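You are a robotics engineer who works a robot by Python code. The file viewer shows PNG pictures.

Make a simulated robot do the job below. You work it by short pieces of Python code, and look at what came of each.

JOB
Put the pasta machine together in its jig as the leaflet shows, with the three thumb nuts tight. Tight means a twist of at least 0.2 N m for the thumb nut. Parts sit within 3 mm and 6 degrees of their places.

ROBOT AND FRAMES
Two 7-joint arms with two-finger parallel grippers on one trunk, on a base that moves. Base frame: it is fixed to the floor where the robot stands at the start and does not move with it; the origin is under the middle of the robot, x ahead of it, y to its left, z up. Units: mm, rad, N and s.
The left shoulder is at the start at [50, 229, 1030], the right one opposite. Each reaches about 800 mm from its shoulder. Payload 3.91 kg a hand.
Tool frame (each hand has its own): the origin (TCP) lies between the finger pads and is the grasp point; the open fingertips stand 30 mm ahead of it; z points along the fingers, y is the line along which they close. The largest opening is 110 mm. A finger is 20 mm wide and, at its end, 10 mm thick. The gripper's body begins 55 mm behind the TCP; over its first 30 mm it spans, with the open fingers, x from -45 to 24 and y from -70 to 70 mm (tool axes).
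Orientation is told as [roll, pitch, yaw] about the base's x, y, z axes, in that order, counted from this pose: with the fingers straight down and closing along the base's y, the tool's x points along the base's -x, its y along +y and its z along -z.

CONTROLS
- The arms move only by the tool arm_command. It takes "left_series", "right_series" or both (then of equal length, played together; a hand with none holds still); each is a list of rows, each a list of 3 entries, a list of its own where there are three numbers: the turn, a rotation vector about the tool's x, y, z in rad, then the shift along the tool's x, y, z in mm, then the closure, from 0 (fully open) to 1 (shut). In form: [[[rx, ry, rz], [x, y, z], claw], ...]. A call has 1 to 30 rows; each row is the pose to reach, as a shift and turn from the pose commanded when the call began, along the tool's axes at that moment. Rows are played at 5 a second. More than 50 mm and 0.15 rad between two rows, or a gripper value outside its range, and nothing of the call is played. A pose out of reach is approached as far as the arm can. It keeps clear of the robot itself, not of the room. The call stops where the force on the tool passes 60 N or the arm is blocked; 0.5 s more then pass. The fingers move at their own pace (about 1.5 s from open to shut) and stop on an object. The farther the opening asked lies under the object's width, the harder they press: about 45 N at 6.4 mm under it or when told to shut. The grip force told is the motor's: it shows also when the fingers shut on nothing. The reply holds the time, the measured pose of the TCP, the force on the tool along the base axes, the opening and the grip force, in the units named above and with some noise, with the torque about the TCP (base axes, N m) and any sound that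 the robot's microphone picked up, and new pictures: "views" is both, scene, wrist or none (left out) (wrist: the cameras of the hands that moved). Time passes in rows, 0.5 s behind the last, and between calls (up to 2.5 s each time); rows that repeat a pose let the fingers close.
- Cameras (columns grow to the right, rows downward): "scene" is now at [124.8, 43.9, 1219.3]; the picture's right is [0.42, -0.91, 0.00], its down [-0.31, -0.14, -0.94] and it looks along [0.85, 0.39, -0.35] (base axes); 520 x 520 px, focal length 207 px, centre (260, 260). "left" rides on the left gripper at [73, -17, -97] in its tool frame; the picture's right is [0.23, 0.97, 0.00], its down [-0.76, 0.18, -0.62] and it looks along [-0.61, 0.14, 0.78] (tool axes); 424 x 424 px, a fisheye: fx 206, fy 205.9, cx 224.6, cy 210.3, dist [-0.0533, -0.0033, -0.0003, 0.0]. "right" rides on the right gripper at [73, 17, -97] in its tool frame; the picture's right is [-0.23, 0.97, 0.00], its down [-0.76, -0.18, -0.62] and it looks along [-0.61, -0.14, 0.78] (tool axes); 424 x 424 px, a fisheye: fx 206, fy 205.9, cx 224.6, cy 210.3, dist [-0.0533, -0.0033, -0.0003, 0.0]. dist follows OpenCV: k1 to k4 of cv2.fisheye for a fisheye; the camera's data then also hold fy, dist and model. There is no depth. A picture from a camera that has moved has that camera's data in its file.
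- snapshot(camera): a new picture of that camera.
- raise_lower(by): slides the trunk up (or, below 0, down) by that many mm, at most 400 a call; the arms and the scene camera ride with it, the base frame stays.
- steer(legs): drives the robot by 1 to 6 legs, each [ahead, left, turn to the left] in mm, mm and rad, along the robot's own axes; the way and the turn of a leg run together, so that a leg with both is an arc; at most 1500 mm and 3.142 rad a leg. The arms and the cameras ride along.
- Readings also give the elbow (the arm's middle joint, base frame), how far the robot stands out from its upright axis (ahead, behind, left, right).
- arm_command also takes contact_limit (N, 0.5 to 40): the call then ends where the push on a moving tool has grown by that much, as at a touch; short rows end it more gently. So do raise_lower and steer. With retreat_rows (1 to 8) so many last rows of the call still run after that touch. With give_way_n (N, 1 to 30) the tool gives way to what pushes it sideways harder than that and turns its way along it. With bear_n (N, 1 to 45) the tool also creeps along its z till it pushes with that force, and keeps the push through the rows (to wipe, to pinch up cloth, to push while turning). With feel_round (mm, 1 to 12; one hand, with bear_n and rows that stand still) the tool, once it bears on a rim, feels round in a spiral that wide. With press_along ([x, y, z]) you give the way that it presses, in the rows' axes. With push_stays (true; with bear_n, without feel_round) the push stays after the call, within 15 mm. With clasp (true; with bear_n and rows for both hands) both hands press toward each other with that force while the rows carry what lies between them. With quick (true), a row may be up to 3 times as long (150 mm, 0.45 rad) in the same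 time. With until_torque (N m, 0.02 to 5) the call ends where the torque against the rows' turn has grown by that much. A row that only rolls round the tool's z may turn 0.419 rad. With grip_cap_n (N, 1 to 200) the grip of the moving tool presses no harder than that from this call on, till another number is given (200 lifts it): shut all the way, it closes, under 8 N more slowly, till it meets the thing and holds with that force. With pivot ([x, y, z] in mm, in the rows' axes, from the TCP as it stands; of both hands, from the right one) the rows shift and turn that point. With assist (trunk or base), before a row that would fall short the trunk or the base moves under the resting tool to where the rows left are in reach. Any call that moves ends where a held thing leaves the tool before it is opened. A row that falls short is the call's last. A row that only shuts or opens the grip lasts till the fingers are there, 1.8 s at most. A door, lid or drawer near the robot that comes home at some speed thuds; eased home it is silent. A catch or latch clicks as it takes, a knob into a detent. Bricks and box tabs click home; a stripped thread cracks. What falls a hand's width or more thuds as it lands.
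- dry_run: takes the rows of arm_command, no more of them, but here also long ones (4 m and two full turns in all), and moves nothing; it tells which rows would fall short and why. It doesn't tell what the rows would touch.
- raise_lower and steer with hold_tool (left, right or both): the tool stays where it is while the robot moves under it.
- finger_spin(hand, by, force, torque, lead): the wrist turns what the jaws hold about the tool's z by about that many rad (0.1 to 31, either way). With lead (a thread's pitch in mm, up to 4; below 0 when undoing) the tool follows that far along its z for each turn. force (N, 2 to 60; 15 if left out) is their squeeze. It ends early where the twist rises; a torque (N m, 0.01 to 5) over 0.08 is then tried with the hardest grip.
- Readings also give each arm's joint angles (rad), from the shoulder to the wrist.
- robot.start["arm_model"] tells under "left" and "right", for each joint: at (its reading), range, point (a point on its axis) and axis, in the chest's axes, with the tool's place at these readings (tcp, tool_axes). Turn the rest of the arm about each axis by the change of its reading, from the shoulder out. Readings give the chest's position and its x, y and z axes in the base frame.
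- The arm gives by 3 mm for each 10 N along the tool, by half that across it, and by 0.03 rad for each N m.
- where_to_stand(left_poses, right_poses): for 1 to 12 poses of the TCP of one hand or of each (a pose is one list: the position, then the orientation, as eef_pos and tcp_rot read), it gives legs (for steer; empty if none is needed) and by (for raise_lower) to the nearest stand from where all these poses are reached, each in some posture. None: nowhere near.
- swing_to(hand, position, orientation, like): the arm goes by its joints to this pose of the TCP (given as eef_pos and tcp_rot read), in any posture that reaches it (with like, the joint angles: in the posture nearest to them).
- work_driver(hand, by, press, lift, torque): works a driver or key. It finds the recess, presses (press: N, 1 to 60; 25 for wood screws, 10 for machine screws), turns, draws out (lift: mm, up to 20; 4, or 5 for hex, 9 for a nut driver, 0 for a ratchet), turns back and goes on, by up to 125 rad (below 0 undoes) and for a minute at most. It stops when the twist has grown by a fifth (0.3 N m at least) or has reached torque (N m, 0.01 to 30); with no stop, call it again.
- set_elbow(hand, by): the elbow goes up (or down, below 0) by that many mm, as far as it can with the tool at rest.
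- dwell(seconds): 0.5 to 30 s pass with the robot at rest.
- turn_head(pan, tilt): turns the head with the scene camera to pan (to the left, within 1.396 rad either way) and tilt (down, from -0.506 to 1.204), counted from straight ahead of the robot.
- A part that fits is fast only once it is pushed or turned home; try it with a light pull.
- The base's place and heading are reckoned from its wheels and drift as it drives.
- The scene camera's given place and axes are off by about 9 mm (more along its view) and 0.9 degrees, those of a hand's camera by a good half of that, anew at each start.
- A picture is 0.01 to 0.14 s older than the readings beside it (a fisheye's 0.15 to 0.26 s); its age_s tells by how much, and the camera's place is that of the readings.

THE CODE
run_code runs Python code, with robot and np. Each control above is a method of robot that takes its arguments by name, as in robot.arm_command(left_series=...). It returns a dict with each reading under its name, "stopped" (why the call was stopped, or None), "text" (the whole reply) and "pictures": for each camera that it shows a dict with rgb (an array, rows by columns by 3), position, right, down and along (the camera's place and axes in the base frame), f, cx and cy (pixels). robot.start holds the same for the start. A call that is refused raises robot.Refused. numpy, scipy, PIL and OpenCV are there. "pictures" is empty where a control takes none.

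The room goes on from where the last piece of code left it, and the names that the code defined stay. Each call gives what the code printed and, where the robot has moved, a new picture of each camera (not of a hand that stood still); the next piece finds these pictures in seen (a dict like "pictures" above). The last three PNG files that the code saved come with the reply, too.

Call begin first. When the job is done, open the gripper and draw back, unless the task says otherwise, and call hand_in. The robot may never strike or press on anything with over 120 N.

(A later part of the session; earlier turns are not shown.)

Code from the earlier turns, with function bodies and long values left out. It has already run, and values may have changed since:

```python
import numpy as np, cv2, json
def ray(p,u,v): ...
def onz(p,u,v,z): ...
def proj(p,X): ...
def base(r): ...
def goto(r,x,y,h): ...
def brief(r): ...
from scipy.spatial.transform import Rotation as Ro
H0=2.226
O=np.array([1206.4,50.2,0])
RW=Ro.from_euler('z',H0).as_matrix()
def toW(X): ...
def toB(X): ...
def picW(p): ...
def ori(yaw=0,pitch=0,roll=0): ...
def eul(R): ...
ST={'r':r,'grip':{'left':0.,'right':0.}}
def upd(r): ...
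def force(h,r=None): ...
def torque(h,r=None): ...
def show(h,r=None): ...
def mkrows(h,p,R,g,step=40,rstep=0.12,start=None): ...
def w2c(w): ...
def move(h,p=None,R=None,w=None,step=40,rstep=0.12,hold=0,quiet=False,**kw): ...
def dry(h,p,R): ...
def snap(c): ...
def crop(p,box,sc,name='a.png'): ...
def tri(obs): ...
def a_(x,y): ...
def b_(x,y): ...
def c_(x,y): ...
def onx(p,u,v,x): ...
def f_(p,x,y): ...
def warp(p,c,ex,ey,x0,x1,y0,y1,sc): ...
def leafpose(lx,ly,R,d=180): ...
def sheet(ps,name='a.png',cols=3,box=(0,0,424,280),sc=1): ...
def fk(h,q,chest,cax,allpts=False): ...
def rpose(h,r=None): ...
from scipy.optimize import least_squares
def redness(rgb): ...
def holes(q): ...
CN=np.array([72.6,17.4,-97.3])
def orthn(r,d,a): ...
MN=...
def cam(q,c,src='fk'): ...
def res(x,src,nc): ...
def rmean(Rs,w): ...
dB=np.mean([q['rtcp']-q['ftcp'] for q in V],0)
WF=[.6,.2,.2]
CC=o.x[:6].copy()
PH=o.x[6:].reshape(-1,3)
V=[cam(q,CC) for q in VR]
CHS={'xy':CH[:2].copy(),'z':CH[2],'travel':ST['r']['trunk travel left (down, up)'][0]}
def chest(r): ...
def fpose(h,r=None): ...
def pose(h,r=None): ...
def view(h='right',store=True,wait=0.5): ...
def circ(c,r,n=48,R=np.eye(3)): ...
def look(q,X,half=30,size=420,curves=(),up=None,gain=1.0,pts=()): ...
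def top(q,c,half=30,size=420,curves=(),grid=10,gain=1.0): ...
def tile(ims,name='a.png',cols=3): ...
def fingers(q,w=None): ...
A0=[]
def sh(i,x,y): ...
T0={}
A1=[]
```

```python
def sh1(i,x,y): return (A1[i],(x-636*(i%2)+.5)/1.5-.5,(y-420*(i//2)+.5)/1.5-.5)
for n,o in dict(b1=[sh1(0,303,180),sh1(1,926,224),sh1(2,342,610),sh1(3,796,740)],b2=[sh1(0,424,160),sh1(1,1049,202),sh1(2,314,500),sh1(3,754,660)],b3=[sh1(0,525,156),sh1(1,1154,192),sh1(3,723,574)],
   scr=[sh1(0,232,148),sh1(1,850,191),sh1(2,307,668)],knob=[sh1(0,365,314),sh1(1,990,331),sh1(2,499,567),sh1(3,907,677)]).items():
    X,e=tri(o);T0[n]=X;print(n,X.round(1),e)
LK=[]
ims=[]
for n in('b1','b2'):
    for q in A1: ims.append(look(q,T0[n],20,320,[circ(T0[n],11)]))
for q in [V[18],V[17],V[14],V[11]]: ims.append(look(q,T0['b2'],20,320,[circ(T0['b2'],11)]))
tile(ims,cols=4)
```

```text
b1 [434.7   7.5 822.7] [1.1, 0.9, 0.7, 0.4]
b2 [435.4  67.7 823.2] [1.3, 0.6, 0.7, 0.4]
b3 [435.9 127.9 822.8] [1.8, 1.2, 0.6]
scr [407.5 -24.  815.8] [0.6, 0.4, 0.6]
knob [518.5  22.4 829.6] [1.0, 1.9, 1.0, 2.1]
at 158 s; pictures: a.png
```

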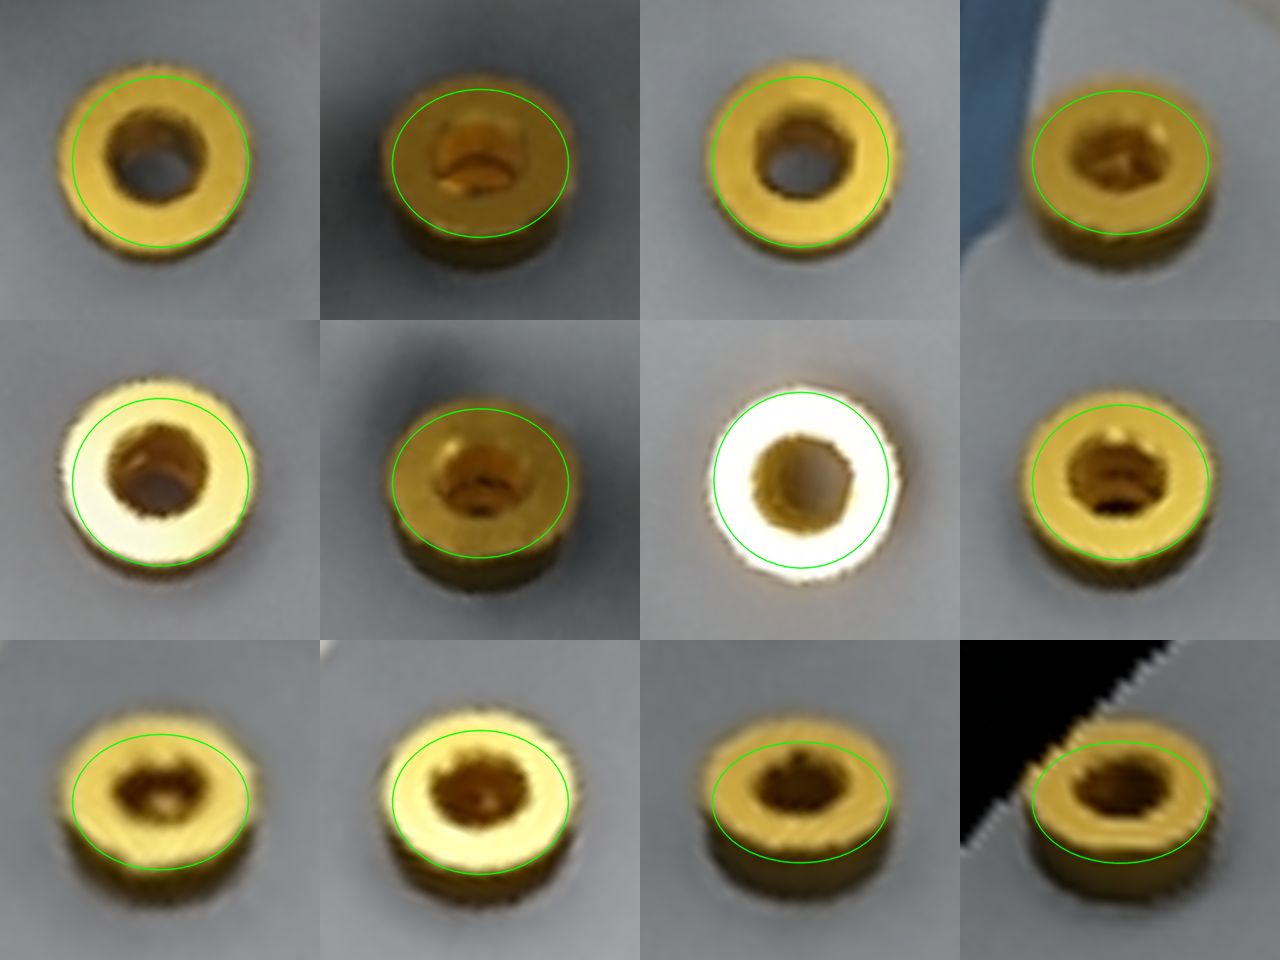

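```python
def pk(x,y,size=420,cols=3):
    i=int(x//size+cols*(y//size)); return LK[i](x%size,y%size)
for n,l in dict(b1=[(157,158),(478,156),(805,158),(1121,158)],b2=[(158,470),(483,477),(803,484),(1118,478),(160,790),(480,792),(800,785),(1121,788)]).items():
    X,e=tri([pk(x,y,320,4) for x,y in l]);T0[n]=X;print(n,X.round(1),e)
HL,HR=PH[5].copy(),PH[6].copy()
RODS=np.array([[465,-262.2],[464.8,-362.8],[579,-313.]])
def handpts():
    P=[]
    def box(x0,x1,y0,y1,z0,z1):
        g=np.stack(np.meshgrid(np.linspace(x0,x1,int((x1-x0)/2)+2),np.linspace(y0,y1,int((y1-y0)/2)+2),[z0,(z0+z1)/2,z1]),-1).reshape(-1,3);P.append(g)
    box(-25,25,-58,58,-100,-50);box(-46,-24,-18,18,-95,-55)
    for z in(-100,-135,-150):P.append(circ([0,0,z],36,90))
    for z in(-85,-120):
        for rr in (7,14,21):P.append(circ([78,18,z],rr,40))
    box(30,70,3,22,-125,-110)
    return np.concatenate(P)
HP=handpts()
def clear(tcp,R,rods=RODS,rr=4,zt=998):
    X=tcp+HP@R.T;X=X[X[:,2]<zt+5]
    if not len(X): return np.ones(len(rods))*99
    return np.linalg.norm(X[:,None,:2]-rods[None],axis=2).min(0)-rr
for nm,H in(('L',HL),('R',HR)):
    out=[]
    for yw in np.arange(-3.14,3.14,0.05):
        for pt in (0,-0.05,-0.1,0.05,0.1):
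            R=ori(yw,pt);tip=np.r_[H[:2],822];t=tip-R@[0,0,27]
            out.append((clear(t,R).min().round(1),round(yw,2),pt,clear(t,R).round(0)))
    out.sort(key=lambda t:-t[0]);print(nm,out[:4]);print([o for o in out if o[2]==0][:5])
```

```text
b1 [434.7   7.8 823.7] [0.4, 0.1, 0.8, 0.3]
b2 [435.4  67.7 825.1] [1.0, 1.0, 0.9, 0.7, 0.1, 0.1, 0.4, 0.2]
L [(np.float64(16.2), np.float64(2.41), 0, array([18., 27., 16.])), (np.float64(16.1), np.float64(2.26), 0, array([16., 26., 16.])), (np.float64(16.1), np.float64(2.31), 0, array([17., 26., 16.])), (np.float64(16.1), np.float64(2.36), 0, array([18., 27., 16.]))]
[(np.float64(16.2), np.float64(2.41), 0, array([18., 27., 16.])), (np.float64(16.1), np.float64(2.26), 0, array([16., 26., 16.])), (np.float64(16.1), np.float64(2.31), 0, array([17., 26., 16.])), (np.float64(16.1), np.float64(2.36), 0, array([18., 27., 16.])), (np.float64(16.1), np.float64(2.46), 0, array([19., 27., 16.]))]
R [(np.float64(18.9), np.float64(3.01), 0.05, array([33., 20., 19.])), (np.float64(17.5), np.float64(2.96), 0.05, array([35., 17., 22.])), (np.float64(16.1), np.float64(2.81), 0, array([36., 16., 16.])), (np.float64(16.1), np.float64(2.96), 0, array([39., 24., 16.]))]
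[(np.float64(16.1), np.float64(2.81), 0, array([36., 16., 16.])), (np.float64(16.1), np.float64(2.96), 0, array([39., 24., 16.])), (np.float64(16.1), np.float64(3.01), 0, array([39., 22., 16.])), (np.float64(16.0), np.float64(2.86), 0, array([37., 19., 16.])), (np.float64(16.0), np.float64(2.91), 0, array([38., 21., 16.]))]
at 158 s; pictures: none, as the robot has not moved
```

```python
for yw in np.arange(-4.6,1.4,0.15):
    R=ori(yw)
    print(round(yw,2),[clear(np.r_[H[:2],849],R).round(0) for H in(HL,HR)])
```

```text
-4.6 [array([13., 28., -4.]), array([39.,  3., -3.])]
-4.45 [array([21., 24., -0.]), array([36.,  5., -4.])]
-4.3 [array([21., 22.,  7.]), array([35.,  7., -3.])]
-4.15 [array([17., 24., 13.]), array([37.,  8., -3.])]
-4.0 [array([17., 26., 16.]), array([39.,  6., -3.])]
-3.85 [array([19., 27., 16.]), array([38.,  4.,  3.])]
-3.7 [array([20., 25., 15.]), array([36.,  4.,  9.])]
-3.55 [array([19., 22.,  6.]), array([35., 12., 15.])]
-3.4 [array([17., 22., -2.]), array([37., 20., 16.])]
-3.25 [array([17., 27., -3.]), array([38., 21., 16.])]
-3.1 [array([19., 34., -3.]), array([30., 17., 11.])]
-2.95 [array([23., 39., -0.]), array([24., 16.,  3.])]
-2.8 [array([16., 36.,  7.]), array([22., 18., -3.])]
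-2.65 [array([ 7., 35., 11.]), array([24., 20., -4.])]
-2.5 [array([ 3., 37.,  5.]), array([26., 19., -3.])]
-2.35 [array([ 6., 39., -2.]), array([27., 17.,  2.])]
-2.2 [array([ 7., 38., -3.]), array([25., 16.,  9.])]
-2.05 [array([ 8., 36., -3.]), array([22., 19.,  9.])]
-1.9 [array([ 6., 35., -3.]), array([23., 24.,  2.])]
-1.75 [array([ 3., 37., -4.]), array([27., 16., -3.])]
-1.6 [array([ 5., 38., -4.]), array([35.,  8., -3.])]
-1.45 [array([13., 30., -3.]), array([43.,  2., -3.])]
-1.3 [array([21., 24.,  0.]), array([33.,  5., -4.])]
-1.15 [array([28., 22.,  7.]), array([21.,  7., -3.])]
-1.0 [array([27., 24., 13.]), array([ 9.,  8., -3.])]
-0.85 [array([16., 26.,  8.]), array([-2.,  6., -4.])]
-0.7 [array([ 6., 27.,  3.]), array([-2.,  4.,  3.])]
-0.55 [array([-3., 25.,  4.]), array([-1.,  5.,  9.])]
-0.4 [array([-3., 22.,  6.]), array([-2., 13., 13.])]
-0.25 [array([-3., 22.,  6.]), array([ 6., 21.,  6.])]
-0.1 [array([-1., 27.,  5.]), array([18., 27.,  3.])]
0.05 [array([ 3., 35.,  3.]), array([29., 28.,  5.])]
0.2 [array([14., 43.,  5.]), array([23., 17.,  6.])]
0.35 [array([15., 34., 11.]), array([22.,  7.,  6.])]
0.5 [array([ 7., 22., 11.]), array([24., -2.,  5.])]
0.65 [array([ 3., 10.,  5.]), array([26., -3.,  3.])]
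0.8 [array([ 6., -2., -2.]), array([27., -3.,  7.])]
0.95 [array([ 7., -2., -3.]), array([25., -1., 13.])]
1.1 [array([ 8., -1., -3.]), array([22.,  3.,  9.])]
1.25 [array([ 6., -2., -4.]), array([23., 13.,  2.])]
at 158 s; pictures: none, as the robot has not moved
```

```python
def fine(h,p,R,tol=0.35,n=3,w=None,quiet=False,**kw):
    r=move(h,p,R,w=w,quiet=True,**kw)
    for i in range(n):
        if r['stopped']: break
        p_,R_=pose(h)
        if np.linalg.norm(p_-p)<tol*1.4 and Ro.from_matrix(R_@R.T).magnitude()<0.003: break
        r=move(h,p,R,quiet=True,hold=1,**{k:v for k,v in kw.items() if k in('contact_limit',)})
    if not quiet: show(h)
    return r
def show(h,r=None):
    r=r or ST['r']; p,R=pose(h,r)
    print(h,'p',p.round(1),'rpy',eul(R).round(3),'F',force(h,r).round(1),'T',torque(h,r).round(2),'w',r[h+'_grip_width'],'gf',r[h+'_gripper_force'],'stop',r['stopped'],'t',r['clock'])
    extra=[l for l in r['text'].split('\n') if not any(l.startswith(k) for k in('clock','left_','right_','trunk','robot x','stands','chest','head','stops so','right joints allow','left joints allow'))]
    if extra: print('   ',extra)
H='right'
upd(robot.turn_head(pan=-0.1,tilt=0.7))
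b=T0['b1'];Rg=ori(-1.57)
move(H,[450,0,915],Rg,w=42,quiet=True)
fine(H,[b[0],b[1],865],Rg)
q=view();LK=[]
tile([look(q,[b[0],b[1],824.5],35,600,[circ([b[0],b[1],824.5],12),circ([b[0],b[1],815],12)]+fingers(q),gain=1.3)])
```

```text
right p [435.    7.4 864.6] rpy [-0.004  0.002 -1.57 ] F [ 0.1 -1.   0.4] T [-0.03  0.01  0.01] w 41.7 gf 0.1 stop None t 162.7
at 163 s; pictures: scene, right, a.png
```

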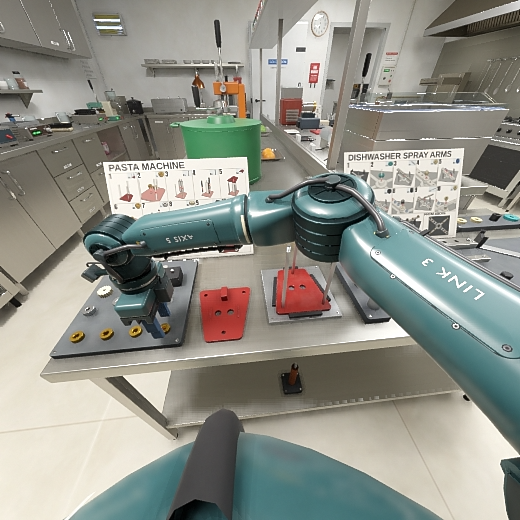

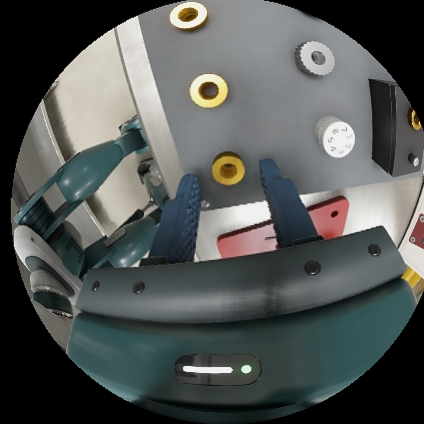

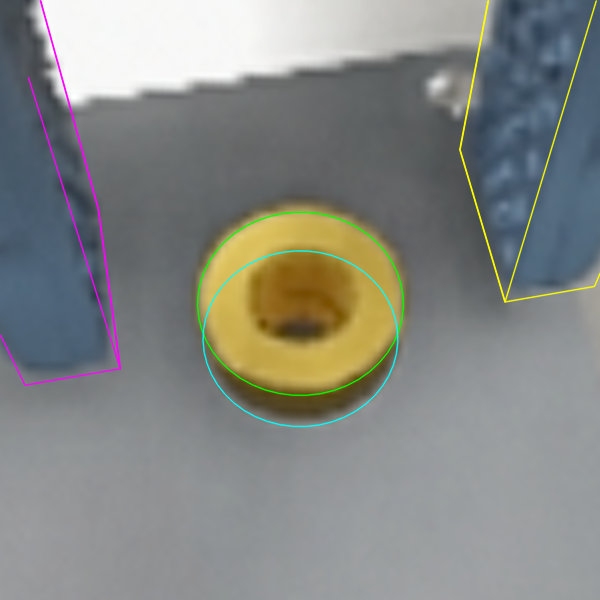

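```python
fine(H,[b[0],b[1],851],Rg)
r=move(H,[b[0],b[1],841],Rg,step=0.7,contact_limit=3);print(r['text'])
```

```text
right p [433.7   7.7 850.8] rpy [ 0.001  0.005 -1.569] F [-0.7  0.2  0.5] T [ 0.02 -0.02 -0.04] w 41.7 gf 0.0 stop None t 166.0
right p [434.7   8.2 846. ] rpy [ 0.002  0.005 -1.569] F [-0.2  0.9  1. ] T [-0.03  0.04 -0.03] w 41.7 gf 0.1 stop stopped in row 13 (right hand): the force on the tool changed by as much as was asked; the commanded pose now lies on the row's line, as far along as the tool got t 169.1
    ["stopped in row 13 (right hand): the force on the tool changed by as much as was asked; the commanded pose now lies on the row's line, as far along as the tool got"]
clock: 169.1
left_eef_pos: [844.1, 213.7, 1103.8]
left_tcp_rot: [0.0, 0.0, 2.218]
left_contact_force: [0.2, 0.3, -0.4]
left_torque: [0.0, 0.0, -0.03]
left_grip_width: 110.1
left_gripper_force: 0.1
left_joint angles: [0.068, 2.107, 0.391, 1.983, 2.253, -1.724, 0.559]
left_elbow: [887.4, -78.8, 1238.4]
right_eef_pos: [934.8, 390.4, 845.4]
right_tcp_rot: [0.001, 0.004, 0.656]
right_contact_force: [-0.6, -0.7, 1.0]
right_torque: [-0.01, -0.05, -0.03]
right_grip_width: 41.7
right_gripper_force: 0.1
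right_joint angles: [1.674, -0.3, -1.813, 1.166, -1.37, 1.356, -0.147]
right_elbow: [1203.2, 519.0, 1093.7]
right joints allow a turn about the tool's z of: [3.142, -2.793]
trunk travel left (down, up): [-290.0, 213.0]
robot x, y, heading: [1312.1, 172.9, 2.219]
stands out: [456.0, 295.0, 566.0, 295.0]
chest position: [1313.5, 174.2, 1069.6]
chest axes: [[-0.6038, 0.7971, 0.0], [-0.7971, -0.6038, 0.0], [0.0001, 0.0, 1.0]]
head pan, tilt: [-0.098, 0.698]
stops so far: 1
stopped in row 13 (right hand): the force on the tool changed by as much as was asked; the commanded pose now lies on the row's line, as far along as the tool got
at 169 s; pictures: scene, right
```

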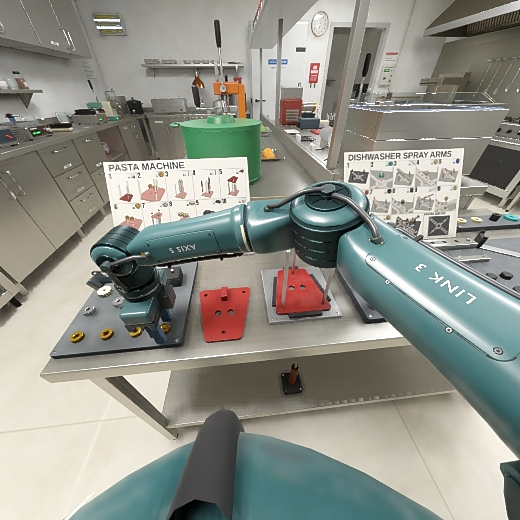

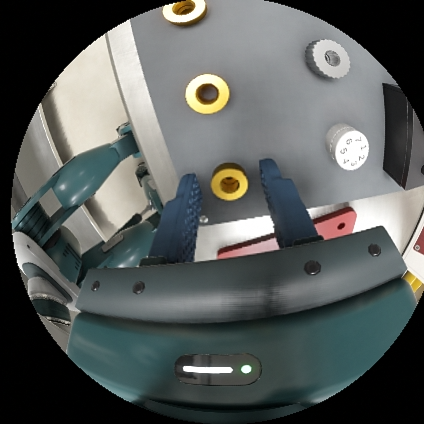

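```python
def grip(h,w,n=1,**kw):
    ST['grip'][h]=w2c(w)
    r=upd(robot.arm_command(**{h+'_series':[[[0,0,0],[0,0,0],ST['grip'][h]]]*n},**kw));show(h);return r
def rel(h,d,step=2,hold=0,quiet=False,**kw):
    # shift from the commanded pose, d in W axes
    p_,R_=pose(h);dt=R_.T@np.asarray(d,float);n=max(1,int(np.ceil(np.linalg.norm(dt)/step)))
    rows=[[[0,0,0],(dt*i/n).tolist(),ST['grip'][h]] for i in range(1,n+1)];rows+=[rows[-1]]*hold
    r=upd(robot.arm_command(**{h+'_series':rows},**kw))
    if not quiet: show(h)
    return r
rel(H,[0,-0.2,1.0])
grip(H,0,3,grip_cap_n=30)
g1=pose(H)
rel(H,[0,0,16],step=2,contact_limit=8)
rel(H,[0,0,30],step=10)
q=view();LK=[]
c=q['tcp']+q['R']@[0,0,21]
tile([look(q,c,35,600,[circ(c,12,R=q['R']),circ(c+q['R']@[0,0,10],12,R=q['R']),circ(c+q['R']@[0,0,18],8,R=q['R'])],gain=1.3),look(q,c,35,600,gain=1.3)])
```

```text
right p [435.6   7.3 846.8] rpy [ 0.     0.004 -1.57 ] F [-0.  -0.2  0.5] T [0.01 0.   0.02] w 41.7 gf 0.1 stop None t 169.5
right p [435.1   7.2 846.9] rpy [ 0.001 -0.003 -1.567] F [-0.   0.8 -0.2] T [-0.    0.03  0.02] w 22.0 gf 26.2 stop None t 171.8
right p [435.    6.2 862.2] rpy [-0.    -0.004 -1.57 ] F [ 0.4 -0.2 -0.8] T [ 0.02 -0.01  0.01] w 22.0 gf 26.5 stop None t 173.7
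right p [434.6   6.7 892.9] rpy [-0.001 -0.002 -1.569] F [-0.2 -0.8 -0.1] T [-0.    0.01  0.01] w 22.0 gf 26.0 stop None t 174.9
at 175 s; pictures: scene, right, a.png
```

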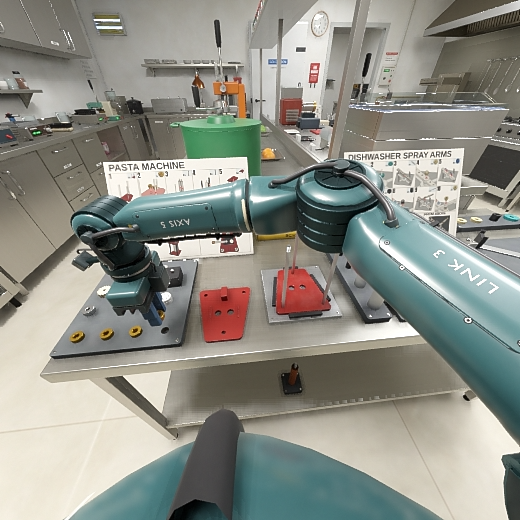

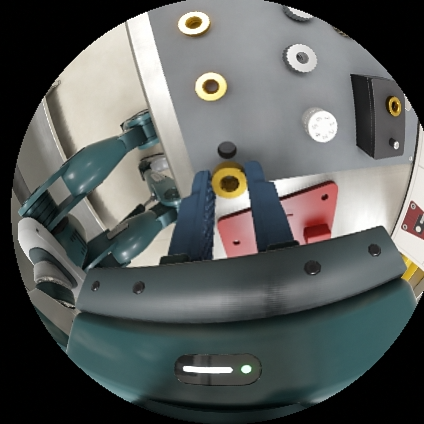

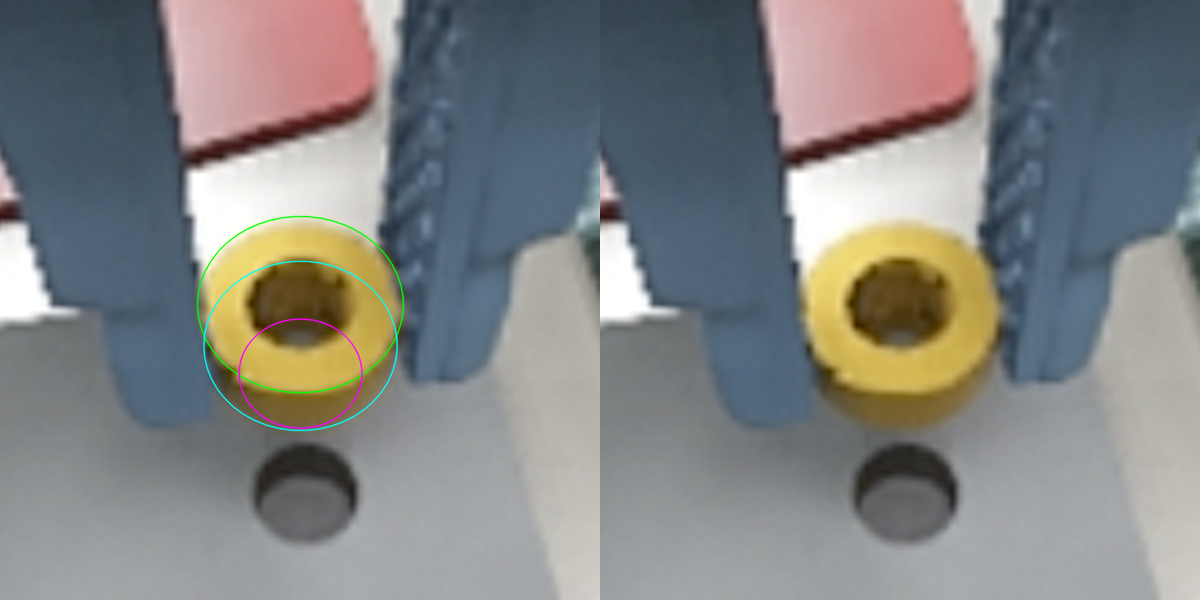

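```python
def trunk(by,**kw):
    t0=ST['r']['trunk travel left (down, up)'][0]
    r=upd(robot.raise_lower(by=by,**kw));dz=t0-r['trunk travel left (down, up)'][0];CHS['z']+=dz
    print('trunk',dz,r['chest position'],CHS['z'],r['stopped']);return r
def armclear(h='right',obst=None):
    r=ST['r'];P=fk(h,r[h+'_joint angles'],chest(r),r['chest axes'],True)
    el,wr=P[3],P[5];out=[]
    for X in (obst if obst is not None else [np.r_[x,998] for x in RODS]):
        t=np.clip((X-el)@(wr-el)/((wr-el)@(wr-el)),0,1);out.append(round(np.linalg.norm(el+t*(wr-el)-X)))
    print('elbow',el.round(),'wrist',wr.round(),'dist',out)
trunk(60)
move(H,[450,-60,1065],ori(-1.57),quiet=True)
RL=ori(-3.87)
move(H,[500,-200,1065],ori(-2.7),rstep=0.145,quiet=True)
fine(H,[HL[0],HL[1],1050],RL,rstep=0.145)
armclear();print(dry(H,[HL[0],HL[1],846],RL)['text'])
q=view();LK=[]
tile([look(q,np.r_[HL[:2],816],100,700,[circ(np.r_[HL[:2],816],8),circ(np.r_[HR[:2],816],8)]+[np.array([np.r_[x,816],np.r_[x,998]]) for x in RODS])])
```

```text
trunk 60.0 [1313.3, 174.4, 1130.7] 1130.3157894736844 None
right p [ 524.7 -298.  1050. ] rpy [-0.003 -0.004  2.415] F [ 0.5 -0.5 -1.3] T [-0.01 -0.01 -0.03] w 22.0 gf 26.4 stop None t 184.0
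elbow [ 329. -526. 1259.] wrist [ 524. -299. 1241.] dist [252, 247, 249]
every row is in reach
at 185 s; pictures: scene, right, left, a.png
```

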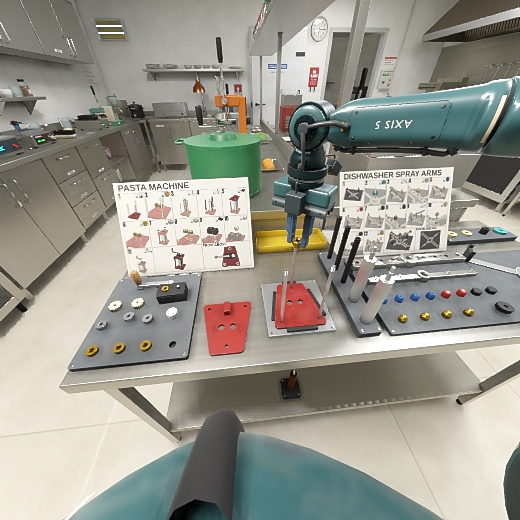

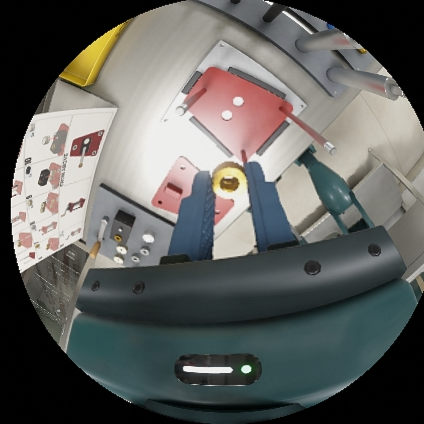

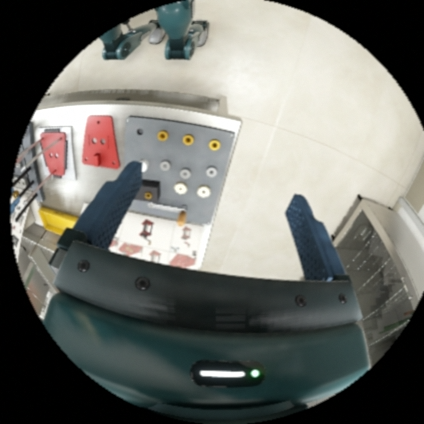

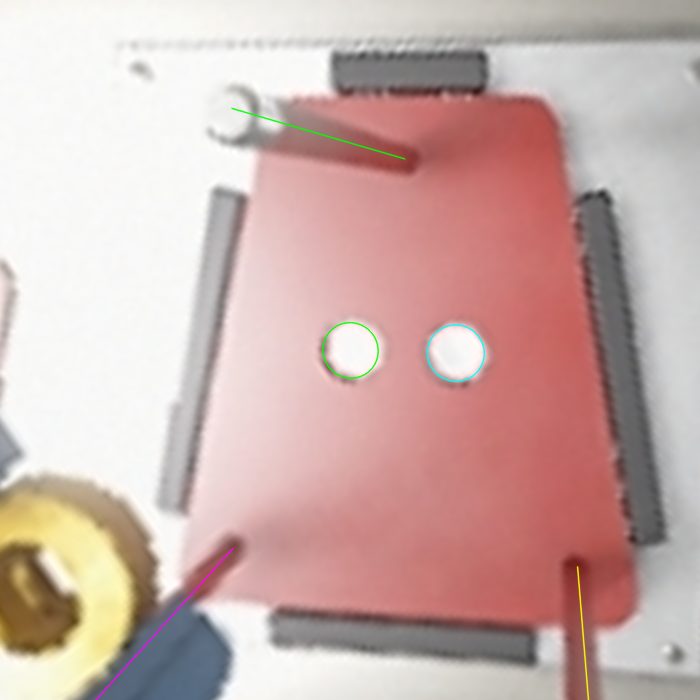

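```python
OBS=[np.r_[x,998] for x in RODS]+[T0['rA'],T0['rB']]
for z in (960,910,872):
    r=move(H,[HL[0],HL[1],z],RL,step=5,contact_limit=4);armclear(obst=OBS)
    if r['stopped']:break
q=view();LK=[]
tile([look(q,np.r_[HL[:2],816],35,600,[circ(np.r_[HL[:2],816],8),circ(np.r_[HR[:2],816],8)])])
S=snap('scene');crop(S,(210,150,410,350),4,'b.png')
```

```text
right p [ 524.5 -297.1  960.8] rpy [0.004 0.001 2.415] F [ 0.5  0.3 -0.1] T [ 0.01 -0.04 -0.01] w 22.0 gf 26.3 stop None t 188.5
elbow [ 344. -525. 1226.] wrist [ 524. -296. 1152.] dist [168, 171, 164, 200, 207]
right p [ 525.5 -297.6  910.5] rpy [0.003 0.001 2.405] F [ 0.5 -1.  -1.1] T [-0.02  0.01  0.03] w 22.0 gf 27.1 stop None t 191.1
elbow [ 353. -522. 1202.] wrist [ 525. -297. 1101.] dist [124, 127, 118, 165, 174]
right p [ 525.3 -298.3  871.9] rpy [-0.002 -0.004  2.413] F [-0.8  0.6 -0.8] T [ 0.03  0.   -0.01] w 22.0 gf 26.2 stop None t 193.1
elbow [ 359. -520. 1182.] wrist [ 525. -299. 1063.] dist [96, 95, 86, 139, 149]
at 194 s; pictures: scene, right, a.png, b.png
```

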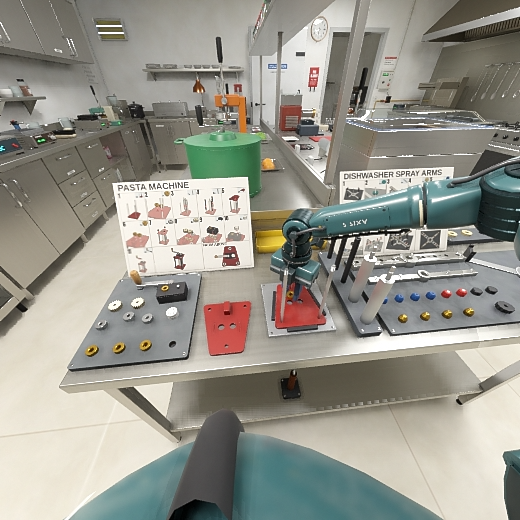

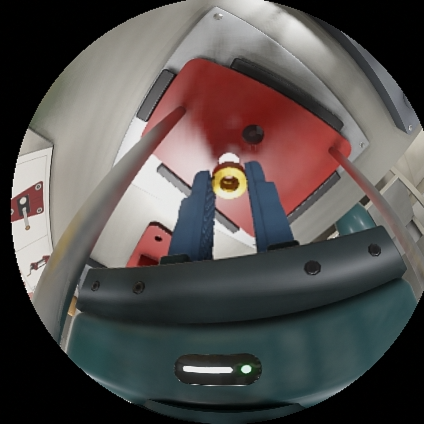

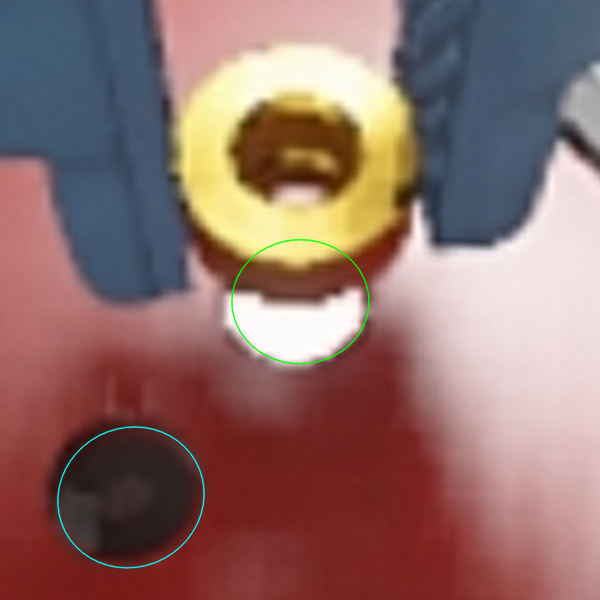

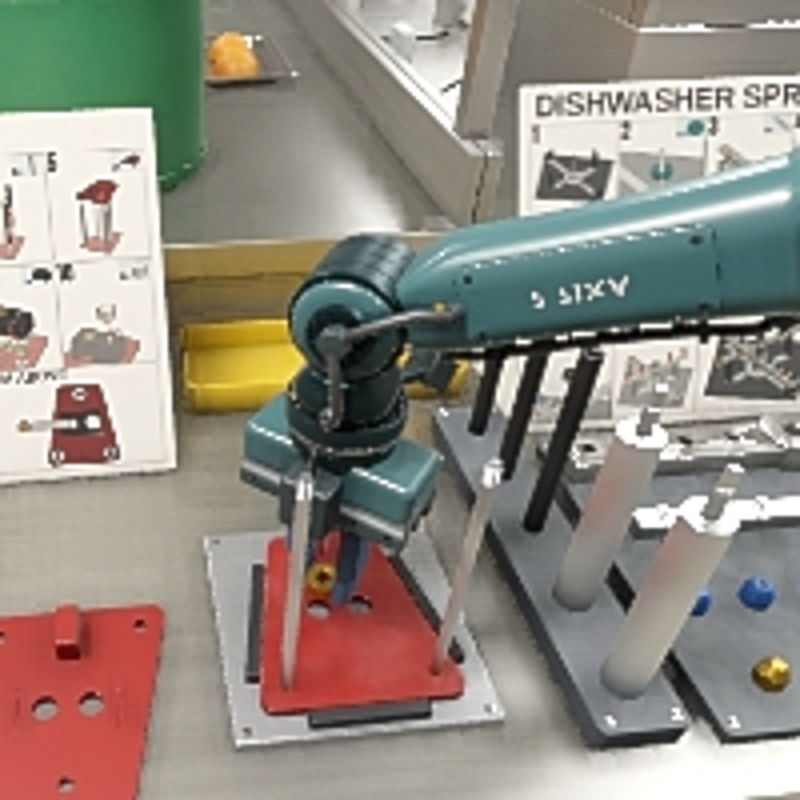

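```python
tg=np.array([524.6,-297.8])
fine(H,[*tg,859],RL,step=4,contact_limit=4)
r=rel(H,[0,0,-14],step=0.7,contact_limit=4)
q=view();LK=[]
tile([look(q,np.r_[HL[:2],816],35,600,[circ(np.r_[HL[:2],816],8),circ(np.r_[HR[:2],816],8)])])
```

```text
right p [ 524.9 -298.6  858.5] rpy [ 0.001 -0.005  2.413] F [ 0.5  0.2 -0.3] T [ 0.01  0.02 -0.01] w 22.0 gf 26.6 stop None t 196.7
right p [ 525.  -298.2  849.3] rpy [ 0.002 -0.005  2.413] F [-0.1  0.4  0.2] T [-0.03 -0.03 -0.01] w 22.0 gf 26.5 stop stopped in row 17 (right hand): the force on the tool changed by as much as was asked; the commanded pose now lies on the row's line, as far along as the tool got t 200.7
    ["stopped in row 17 (right hand): the force on the tool changed by as much as was asked; the commanded pose now lies on the row's line, as far along as the tool got"]
at 201 s; pictures: scene, right, a.png
```

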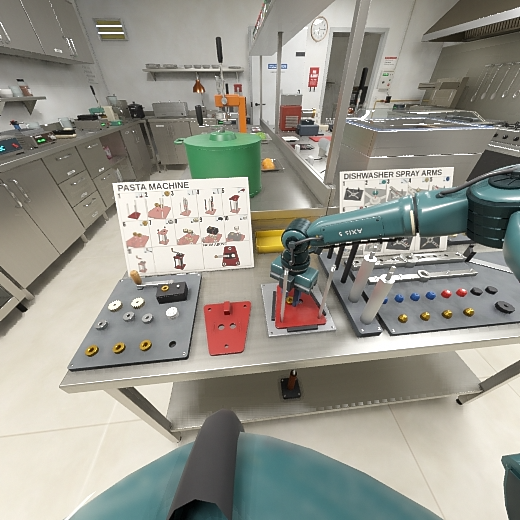

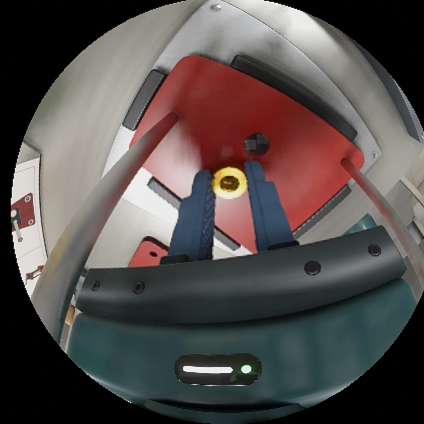

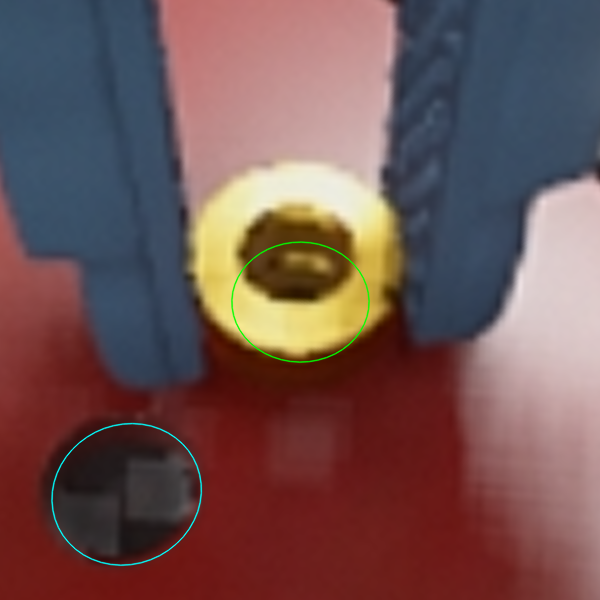

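```python
def bear(h,n,rows=8,**kw):
    r=upd(robot.arm_command(**{h+'_series':[[[0,0,0],[0,0,0],ST['grip'][h]]]*rows},bear_n=n,**kw));show(h);return r
bear(H,10)
```

```text
right p [ 525.5 -298.   849.5] rpy [ 0.    -0.003  2.415] F [-2.3 -2.8  9.9] T [-0.    0.03  0.  ] w 22.0 gf 26.1 stop None t 202.9
at 203 s; pictures: scene
```

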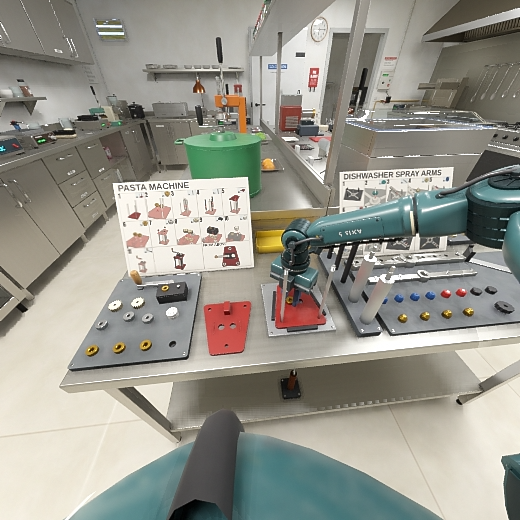

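```python
upd(robot.dwell(seconds=0.5));show(H)
grip(H,34,2)
r=rel(H,[0,0,-7],step=0.6,contact_limit=3)
rel(H,[0,0,25],step=5)
q=view();LK=[]
tile([look(q,np.r_[HL[:2],818],35,600,[circ(np.r_[524.8,-298,828],12),circ(np.r_[524.8,-298,818],12),circ(np.r_[HR[:2],818],8.3)],gain=1.4)])
```

```text
right p [ 525.5 -298.   849.5] rpy [ 0.    -0.003  2.413] F [-2.5 -1.6  9.9] T [-0.01  0.04  0.  ] w 22.0 gf 27.0 stop None t 203.4
right p [ 525.4 -297.6  848.7] rpy [ 0.003 -0.005  2.415] F [ 0.2  0.9 -0.1] T [0.03 0.02 0.01] w 33.9 gf 0.0 stop None t 204.7
right p [ 525.4 -298.   848.3] rpy [ 0.003 -0.002  2.414] F [ 0.2 -0.6  0.4] T [-0.01 -0.01  0.01] w 33.9 gf 0.0 stop stopped in row 2 (right hand): the force on the tool changed by as much as was asked; the commanded pose now lies on the row's line, as far along as the tool got t 205.7
    ["stopped in row 2 (right hand): the force on the tool changed by as much as was asked; the commanded pose now lies on the row's line, as far along as the tool got"]
right p [ 524.9 -298.3  872.9] rpy [ 0.003 -0.004  2.415] F [-0.8 -0.4  0.3] T [ 0.02 -0.    0.  ] w 33.9 gf 0.1 stop None t 207.0
at 208 s; pictures: scene, right, a.png
```

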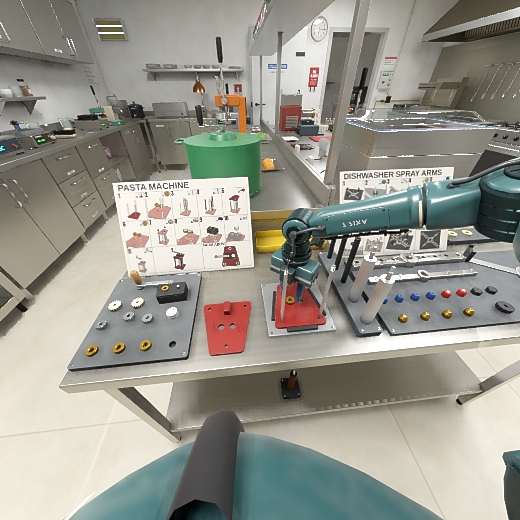

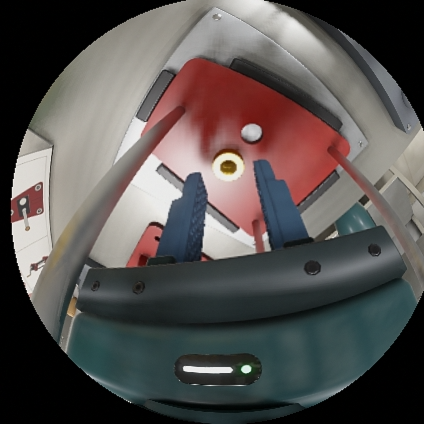

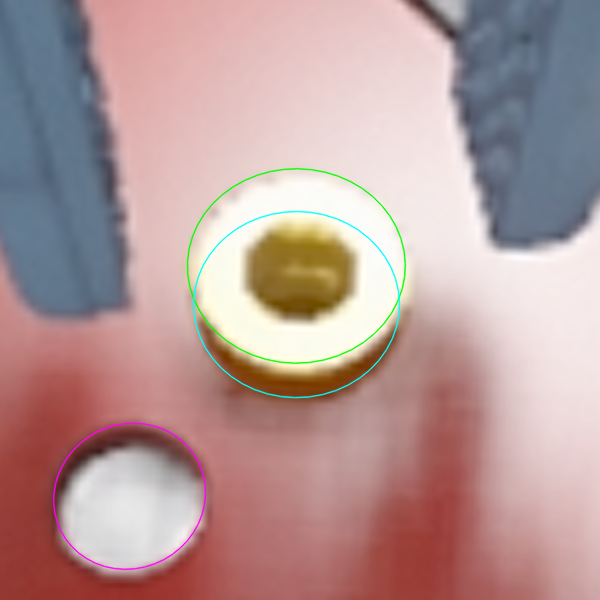

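```python
move(H,[HL[0],HL[1],1065],RL,step=12,w=34)
for yw in np.arange(-2.35,-1.9,0.04):
    R=ori(yw);th=abs(np.sin(yw))
    print(round(yw,2),clear(np.r_[HR[:2],849],R).round(1),'finger gap',round(30*th-22,1))
```

```text
right p [ 523.1 -295.6 1064.2] rpy [-0.004  0.003  2.413] F [-0.5  0.  -0.5] T [-0.05  0.02 -0.01] w 33.9 gf 0.1 stop None t 211.1
-2.35 [26.6 17.3  2.2] finger gap -0.7
-2.31 [26.4 16.7  4.1] finger gap 0.2
-2.27 [26.  16.3  6. ] finger gap 1.0
-2.23 [25.5 16.2  7.8] finger gap 1.7
-2.19 [24.8 16.4  9.5] finger gap 2.4
-2.15 [24.  16.9 11.2] finger gap 3.1
-2.11 [23.  17.6 11.4] finger gap 3.7
-2.07 [22.2 18.5  9.8] finger gap 4.3
-2.03 [21.7 19.7  8.1] finger gap 4.9
-1.99 [21.6 21.   6.4] finger gap 5.4
-1.95 [21.8 22.4  4.7] finger gap 5.9
-1.91 [22.3 23.9  2.8] finger gap 6.3
at 211 s; pictures: scene, right
```

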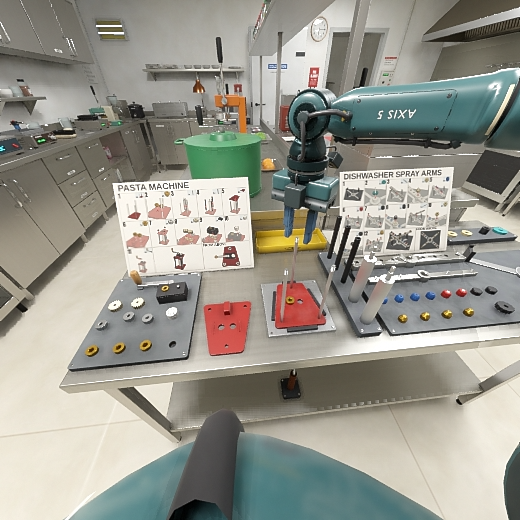

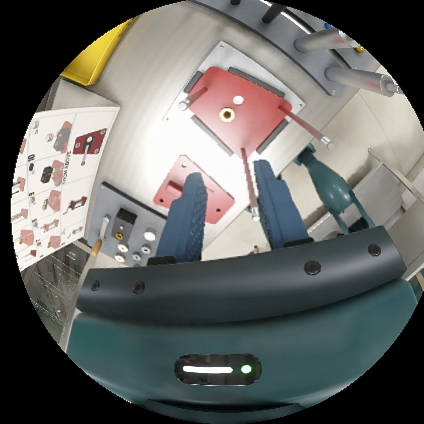

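```python
move(H,[480,-120,1065],ori(-2.4),rstep=0.145,quiet=True)
b=T0['b2'];Rg=ori(-1.57)
print(dry(H,[b[0],b[1],846],Rg)['text'])
move(H,[440,40,1000],Rg,w=42,rstep=0.145);armclear(obst=OBS)
```

```text
right hand would fall short: row 3 (row 3: joint 2 at its end (1 is at the shoulder); short by 43.0 mm and 0.122 rad; no clear posture reaches the last pose from here; it does with the base 71.0 mm ahead and 71.0 to the left; it does with the tool turned by [-0.157, 0.209, 0.0] rad about the base axes; with assist the robot looks for a place from which the rows are in reach)
right p [439.7  39.8 999.5] rpy [-0.003  0.001 -1.583] F [ 0.4  0.8 -1.1] T [0.01 0.   0.01] w 42.1 gf 0.0 stop None t 215.4
    ['right hand out of reach, approached as far as the arm can: row 6 (row 6: joint 2 at its end (1 is at the shoulder); short by 3.0 mm and 0.017 rad)']
elbow [ 355. -248. 1174.] wrist [ 439.   40. 1190.] dist [208, 237, 293, 300, 326]
at 215 s; pictures: scene, right
```

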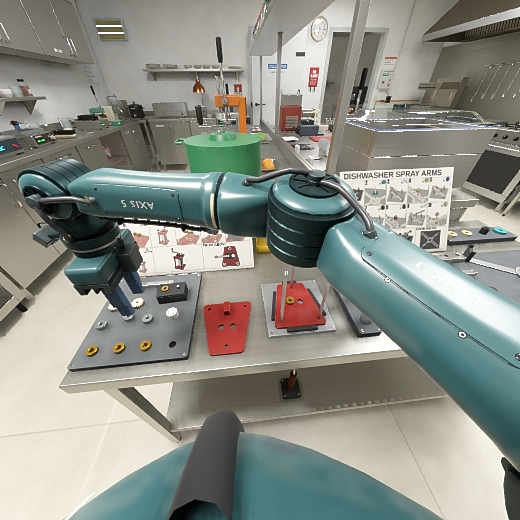

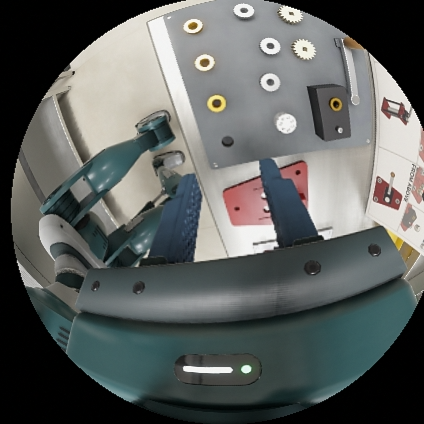

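```python
move(H,[450,-180,1080],ori(-1.2),quiet=True)
def drive(dx,dy):
    r=upd(robot.steer(legs=[[dx,dy,0]]));brief(r)
    cs=[r['chest position']];CHS['xy']=np.array(cs[0][:2]);CHS['log']=cs
def chestlog():
    c=ST['r']['chest position']
    if c not in CHS['log']: CHS['log'].append(c)
def setframe(dx,dy,dth,about):
    # true table coords = Rz(dth)(X-about)+about+d
    global O,RW,H0
    Rz=Ro.from_euler('z',dth).as_matrix();about=np.r_[about[:2],0];t=about-Rz@about+[dx,dy,0]
    RWn=RW@Rz.T; O=O-RWn@t; RW=RWn; H0-=dth
def rawview(h='right'):
    upd(robot.dwell(seconds=0.5));chestlog()
    return dict(r=ST['r'],pic=robot.snapshot(camera=h)['pictures'][h])
def cook(raw,h='right'):
    r=raw['r'];q=picW(raw['pic']);q['w']=r[h+'_grip_width']
    q['ftcp'],q['fR']=fpose(h,r);q['rtcp'],q['rR']=rpose(h,r)
    q['cR']=orthn(q['right'],q['down'],q['along'])@MN.T; q['ctcp']=q['position']-q['cR']@CN
    q['tcp']=WF[0]*q['ftcp']+WF[1]*q['rtcp']+WF[2]*(q['ctcp']+dB); q['R']=rmean([q['fR'],q['rR'],q['cR']],WF)
    return cam(q,CC)
def register(raws,marks,detect):
    CHS['xy']=np.mean(CHS['log'],0)[:2]
    qs=[cook(x) for x in raws];ob=[]
    for q in qs:
        for u,v,a in detect(q):
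            d=[np.linalg.norm(onz(q,u,v,m[2])-m) for m in marks];j=int(np.argmin(d))
            if d[j]<11 and a>14: ob.append((q,j,u,v))
    about=np.mean(marks,0)
    def f(x):
        Ri=Ro.from_euler('z',-x[2]/1000).as_matrix()
        return np.concatenate([proj(q,Ri@(marks[j]-about-[x[0],x[1],0])+about)-[u,v] for q,j,u,v in ob])
    o=least_squares(f,np.zeros(3),loss='soft_l1',f_scale=0.5);print('reg',o.x.round(2),len(ob),np.sqrt((o.fun**2).mean()).round(2))
    setframe(o.x[0],o.x[1],o.x[2]/1000,about)
    return [cook(x) for x in raws]
drive(0,100)
raws=[]
for p_,R_ in [([520,-300,1050],ori(-1.3)),([500,-220,1050],ori(0)),([480,-120,1040],ori(-1.57)),([480,-110,920],ori(-1.57)),([490,-110,920],ori(-0.3))]:
    move(H,p_,R_,w=110,rstep=0.145,quiet=True);chestlog();raws.append(rawview())
qs=register(raws,PH[[0,1,2,3,4,6]],holes);show(H);print(toW(ST['r']['chest position']))
```

```text
{'clock': 218.6, 'robot x, y, heading': [1232.1, 110.7, 2.219], 'stopped': None}
!! chest moved [1232.8  112.9 1126.6] {'xy': array([1232.5,  112.3]), 'z': np.float64(1130.3157894736844), 'travel': -290.0, 'log': [[1232.5, 112.3, 1129.2], [1232.8, 113.7, 1129.4], [1232.9, 113.8, 1129.4], [1232.9, 112.9, 1126.6], [1232.8, 112.9, 1126.6]]}
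!! chest moved [1232.8  112.9 1126.6] {'xy': array([1232.5,  112.3]), 'z': np.float64(1130.3157894736844), 'travel': -290.0, 'log': [[1232.5, 112.3, 1129.2], [1232.8, 113.7, 1129.4], [1232.9, 113.8, 1129.4], [1232.9, 112.9, 1126.6], [1232.8, 112.9, 1126.6]]}
!! chest moved [1232.8  112.9 1126.6] {'xy': array([1232.73333333,  113.04444444]), 'z': np.float64(1130.3157894736844), 'travel': -290.0, 'log': [[1232.5, 112.3, 1129.2], [1232.8, 113.7, 1129.4], [1232.9, 113.8, 1129.4], [1232.9, 112.9, 1126.6], [1232.8, 112.9, 1126.6], [1232.9, 112.9, 1127.5], [1232.6, 113.0, 1132.1], [1232.6, 113.0, 1132.0], [1232.6, 112.9, 1132.0]]}
reg [ 0.14  0.81 -2.94] 14 0.37
!! chest moved [1232.8  112.9 1126.6] {'xy': array([1232.73333333,  113.04444444]), 'z': np.float64(1130.3157894736844), 'travel': -290.0, 'log': [[1232.5, 112.3, 1129.2], [1232.8, 113.7, 1129.4], [1232.9, 113.8, 1129.4], [1232.9, 112.9, 1126.6], [1232.8, 112.9, 1126.6], [1232.9, 112.9, 1127.5], [1232.6, 113.0, 1132.1], [1232.6, 113.0, 1132.0], [1232.6, 112.9, 1132.0]]}
right p [ 491.4 -109.2  919.2] rpy [-0.001  0.    -0.304] F [-0.5  0.3  0.1] T [ 0.03  0.03 -0.02] w 110.2 gf 0.1 stop None t 231.1
[  34.25612283  -56.88136582 1132.        ]
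at 231 s; pictures: scene, right, left
```

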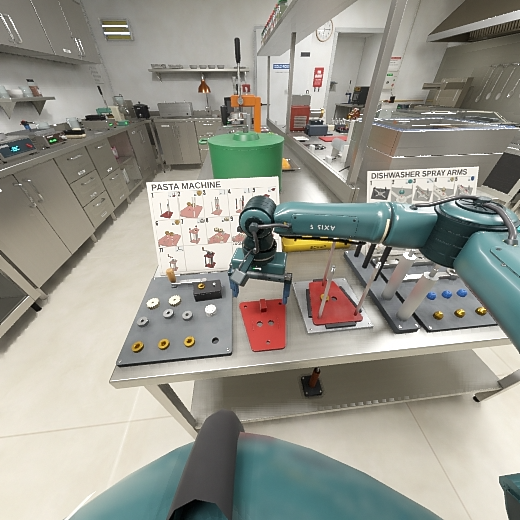

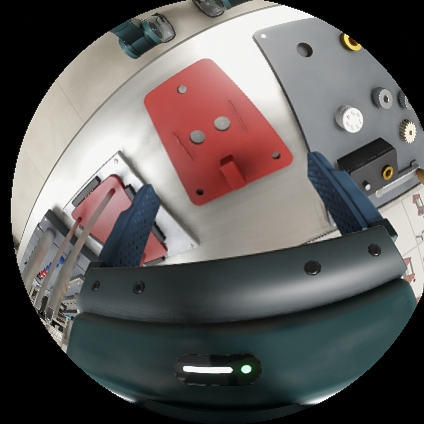

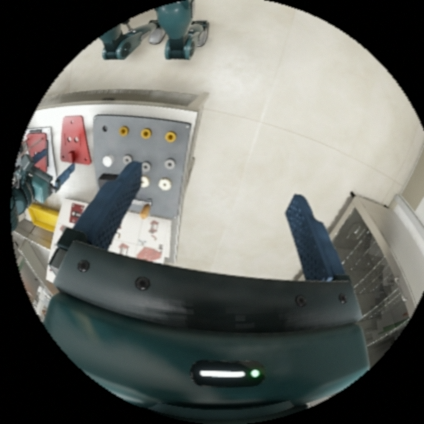

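```python
for x in raws:
    r=x['r'];a,_=fk(H,r['right_joint angles'],r['chest position'],r['chest axes']);b_,_=rpose(H,r)
    q=picW(x['pic']);Rc=orthn(q['right'],q['down'],q['along'])@MN.T
    print(r['chest position'],(b_-a).round(1),(q['position']-Rc@CN-a).round(1),r['left_eef_pos'],r['left_elbow'],r['trunk travel left (down, up)'])
```

```text
[1232.9, 113.8, 1129.4] [0.5 1.2 0.3] [0.1 0.9 1. ] [763.9, 155.4, 1164.9] [804.9, -136.7, 1295.8] [-350.0, 153.0]
[1232.8, 112.9, 1126.6] [ 1.3  0.3 -0.2] [-0.9 -0.9 -0.3] [763.9, 155.4, 1164.9] [810.3, -136.4, 1297.0] [-350.0, 153.0]
[1232.9, 112.9, 1127.5] [-0.9  1.1 -1.1] [-0.6  0.4  0.4] [763.9, 155.4, 1165.0] [806.4, -137.4, 1296.1] [-350.0, 153.0]
[1232.6, 113.0, 1132.0] [0.3 1.1 1. ] [0.2 0.5 0.2] [763.9, 155.4, 1165.0] [803.6, -138.8, 1300.2] [-350.0, 153.0]
[1232.6, 113.0, 1132.0] [ 0.2 -1.   0.6] [-1.  -0.4  1.3] [763.9, 155.4, 1164.9] [803.6, -138.8, 1300.2] [-350.0, 153.0]
at 231 s; pictures: none, as the robot has not moved
```

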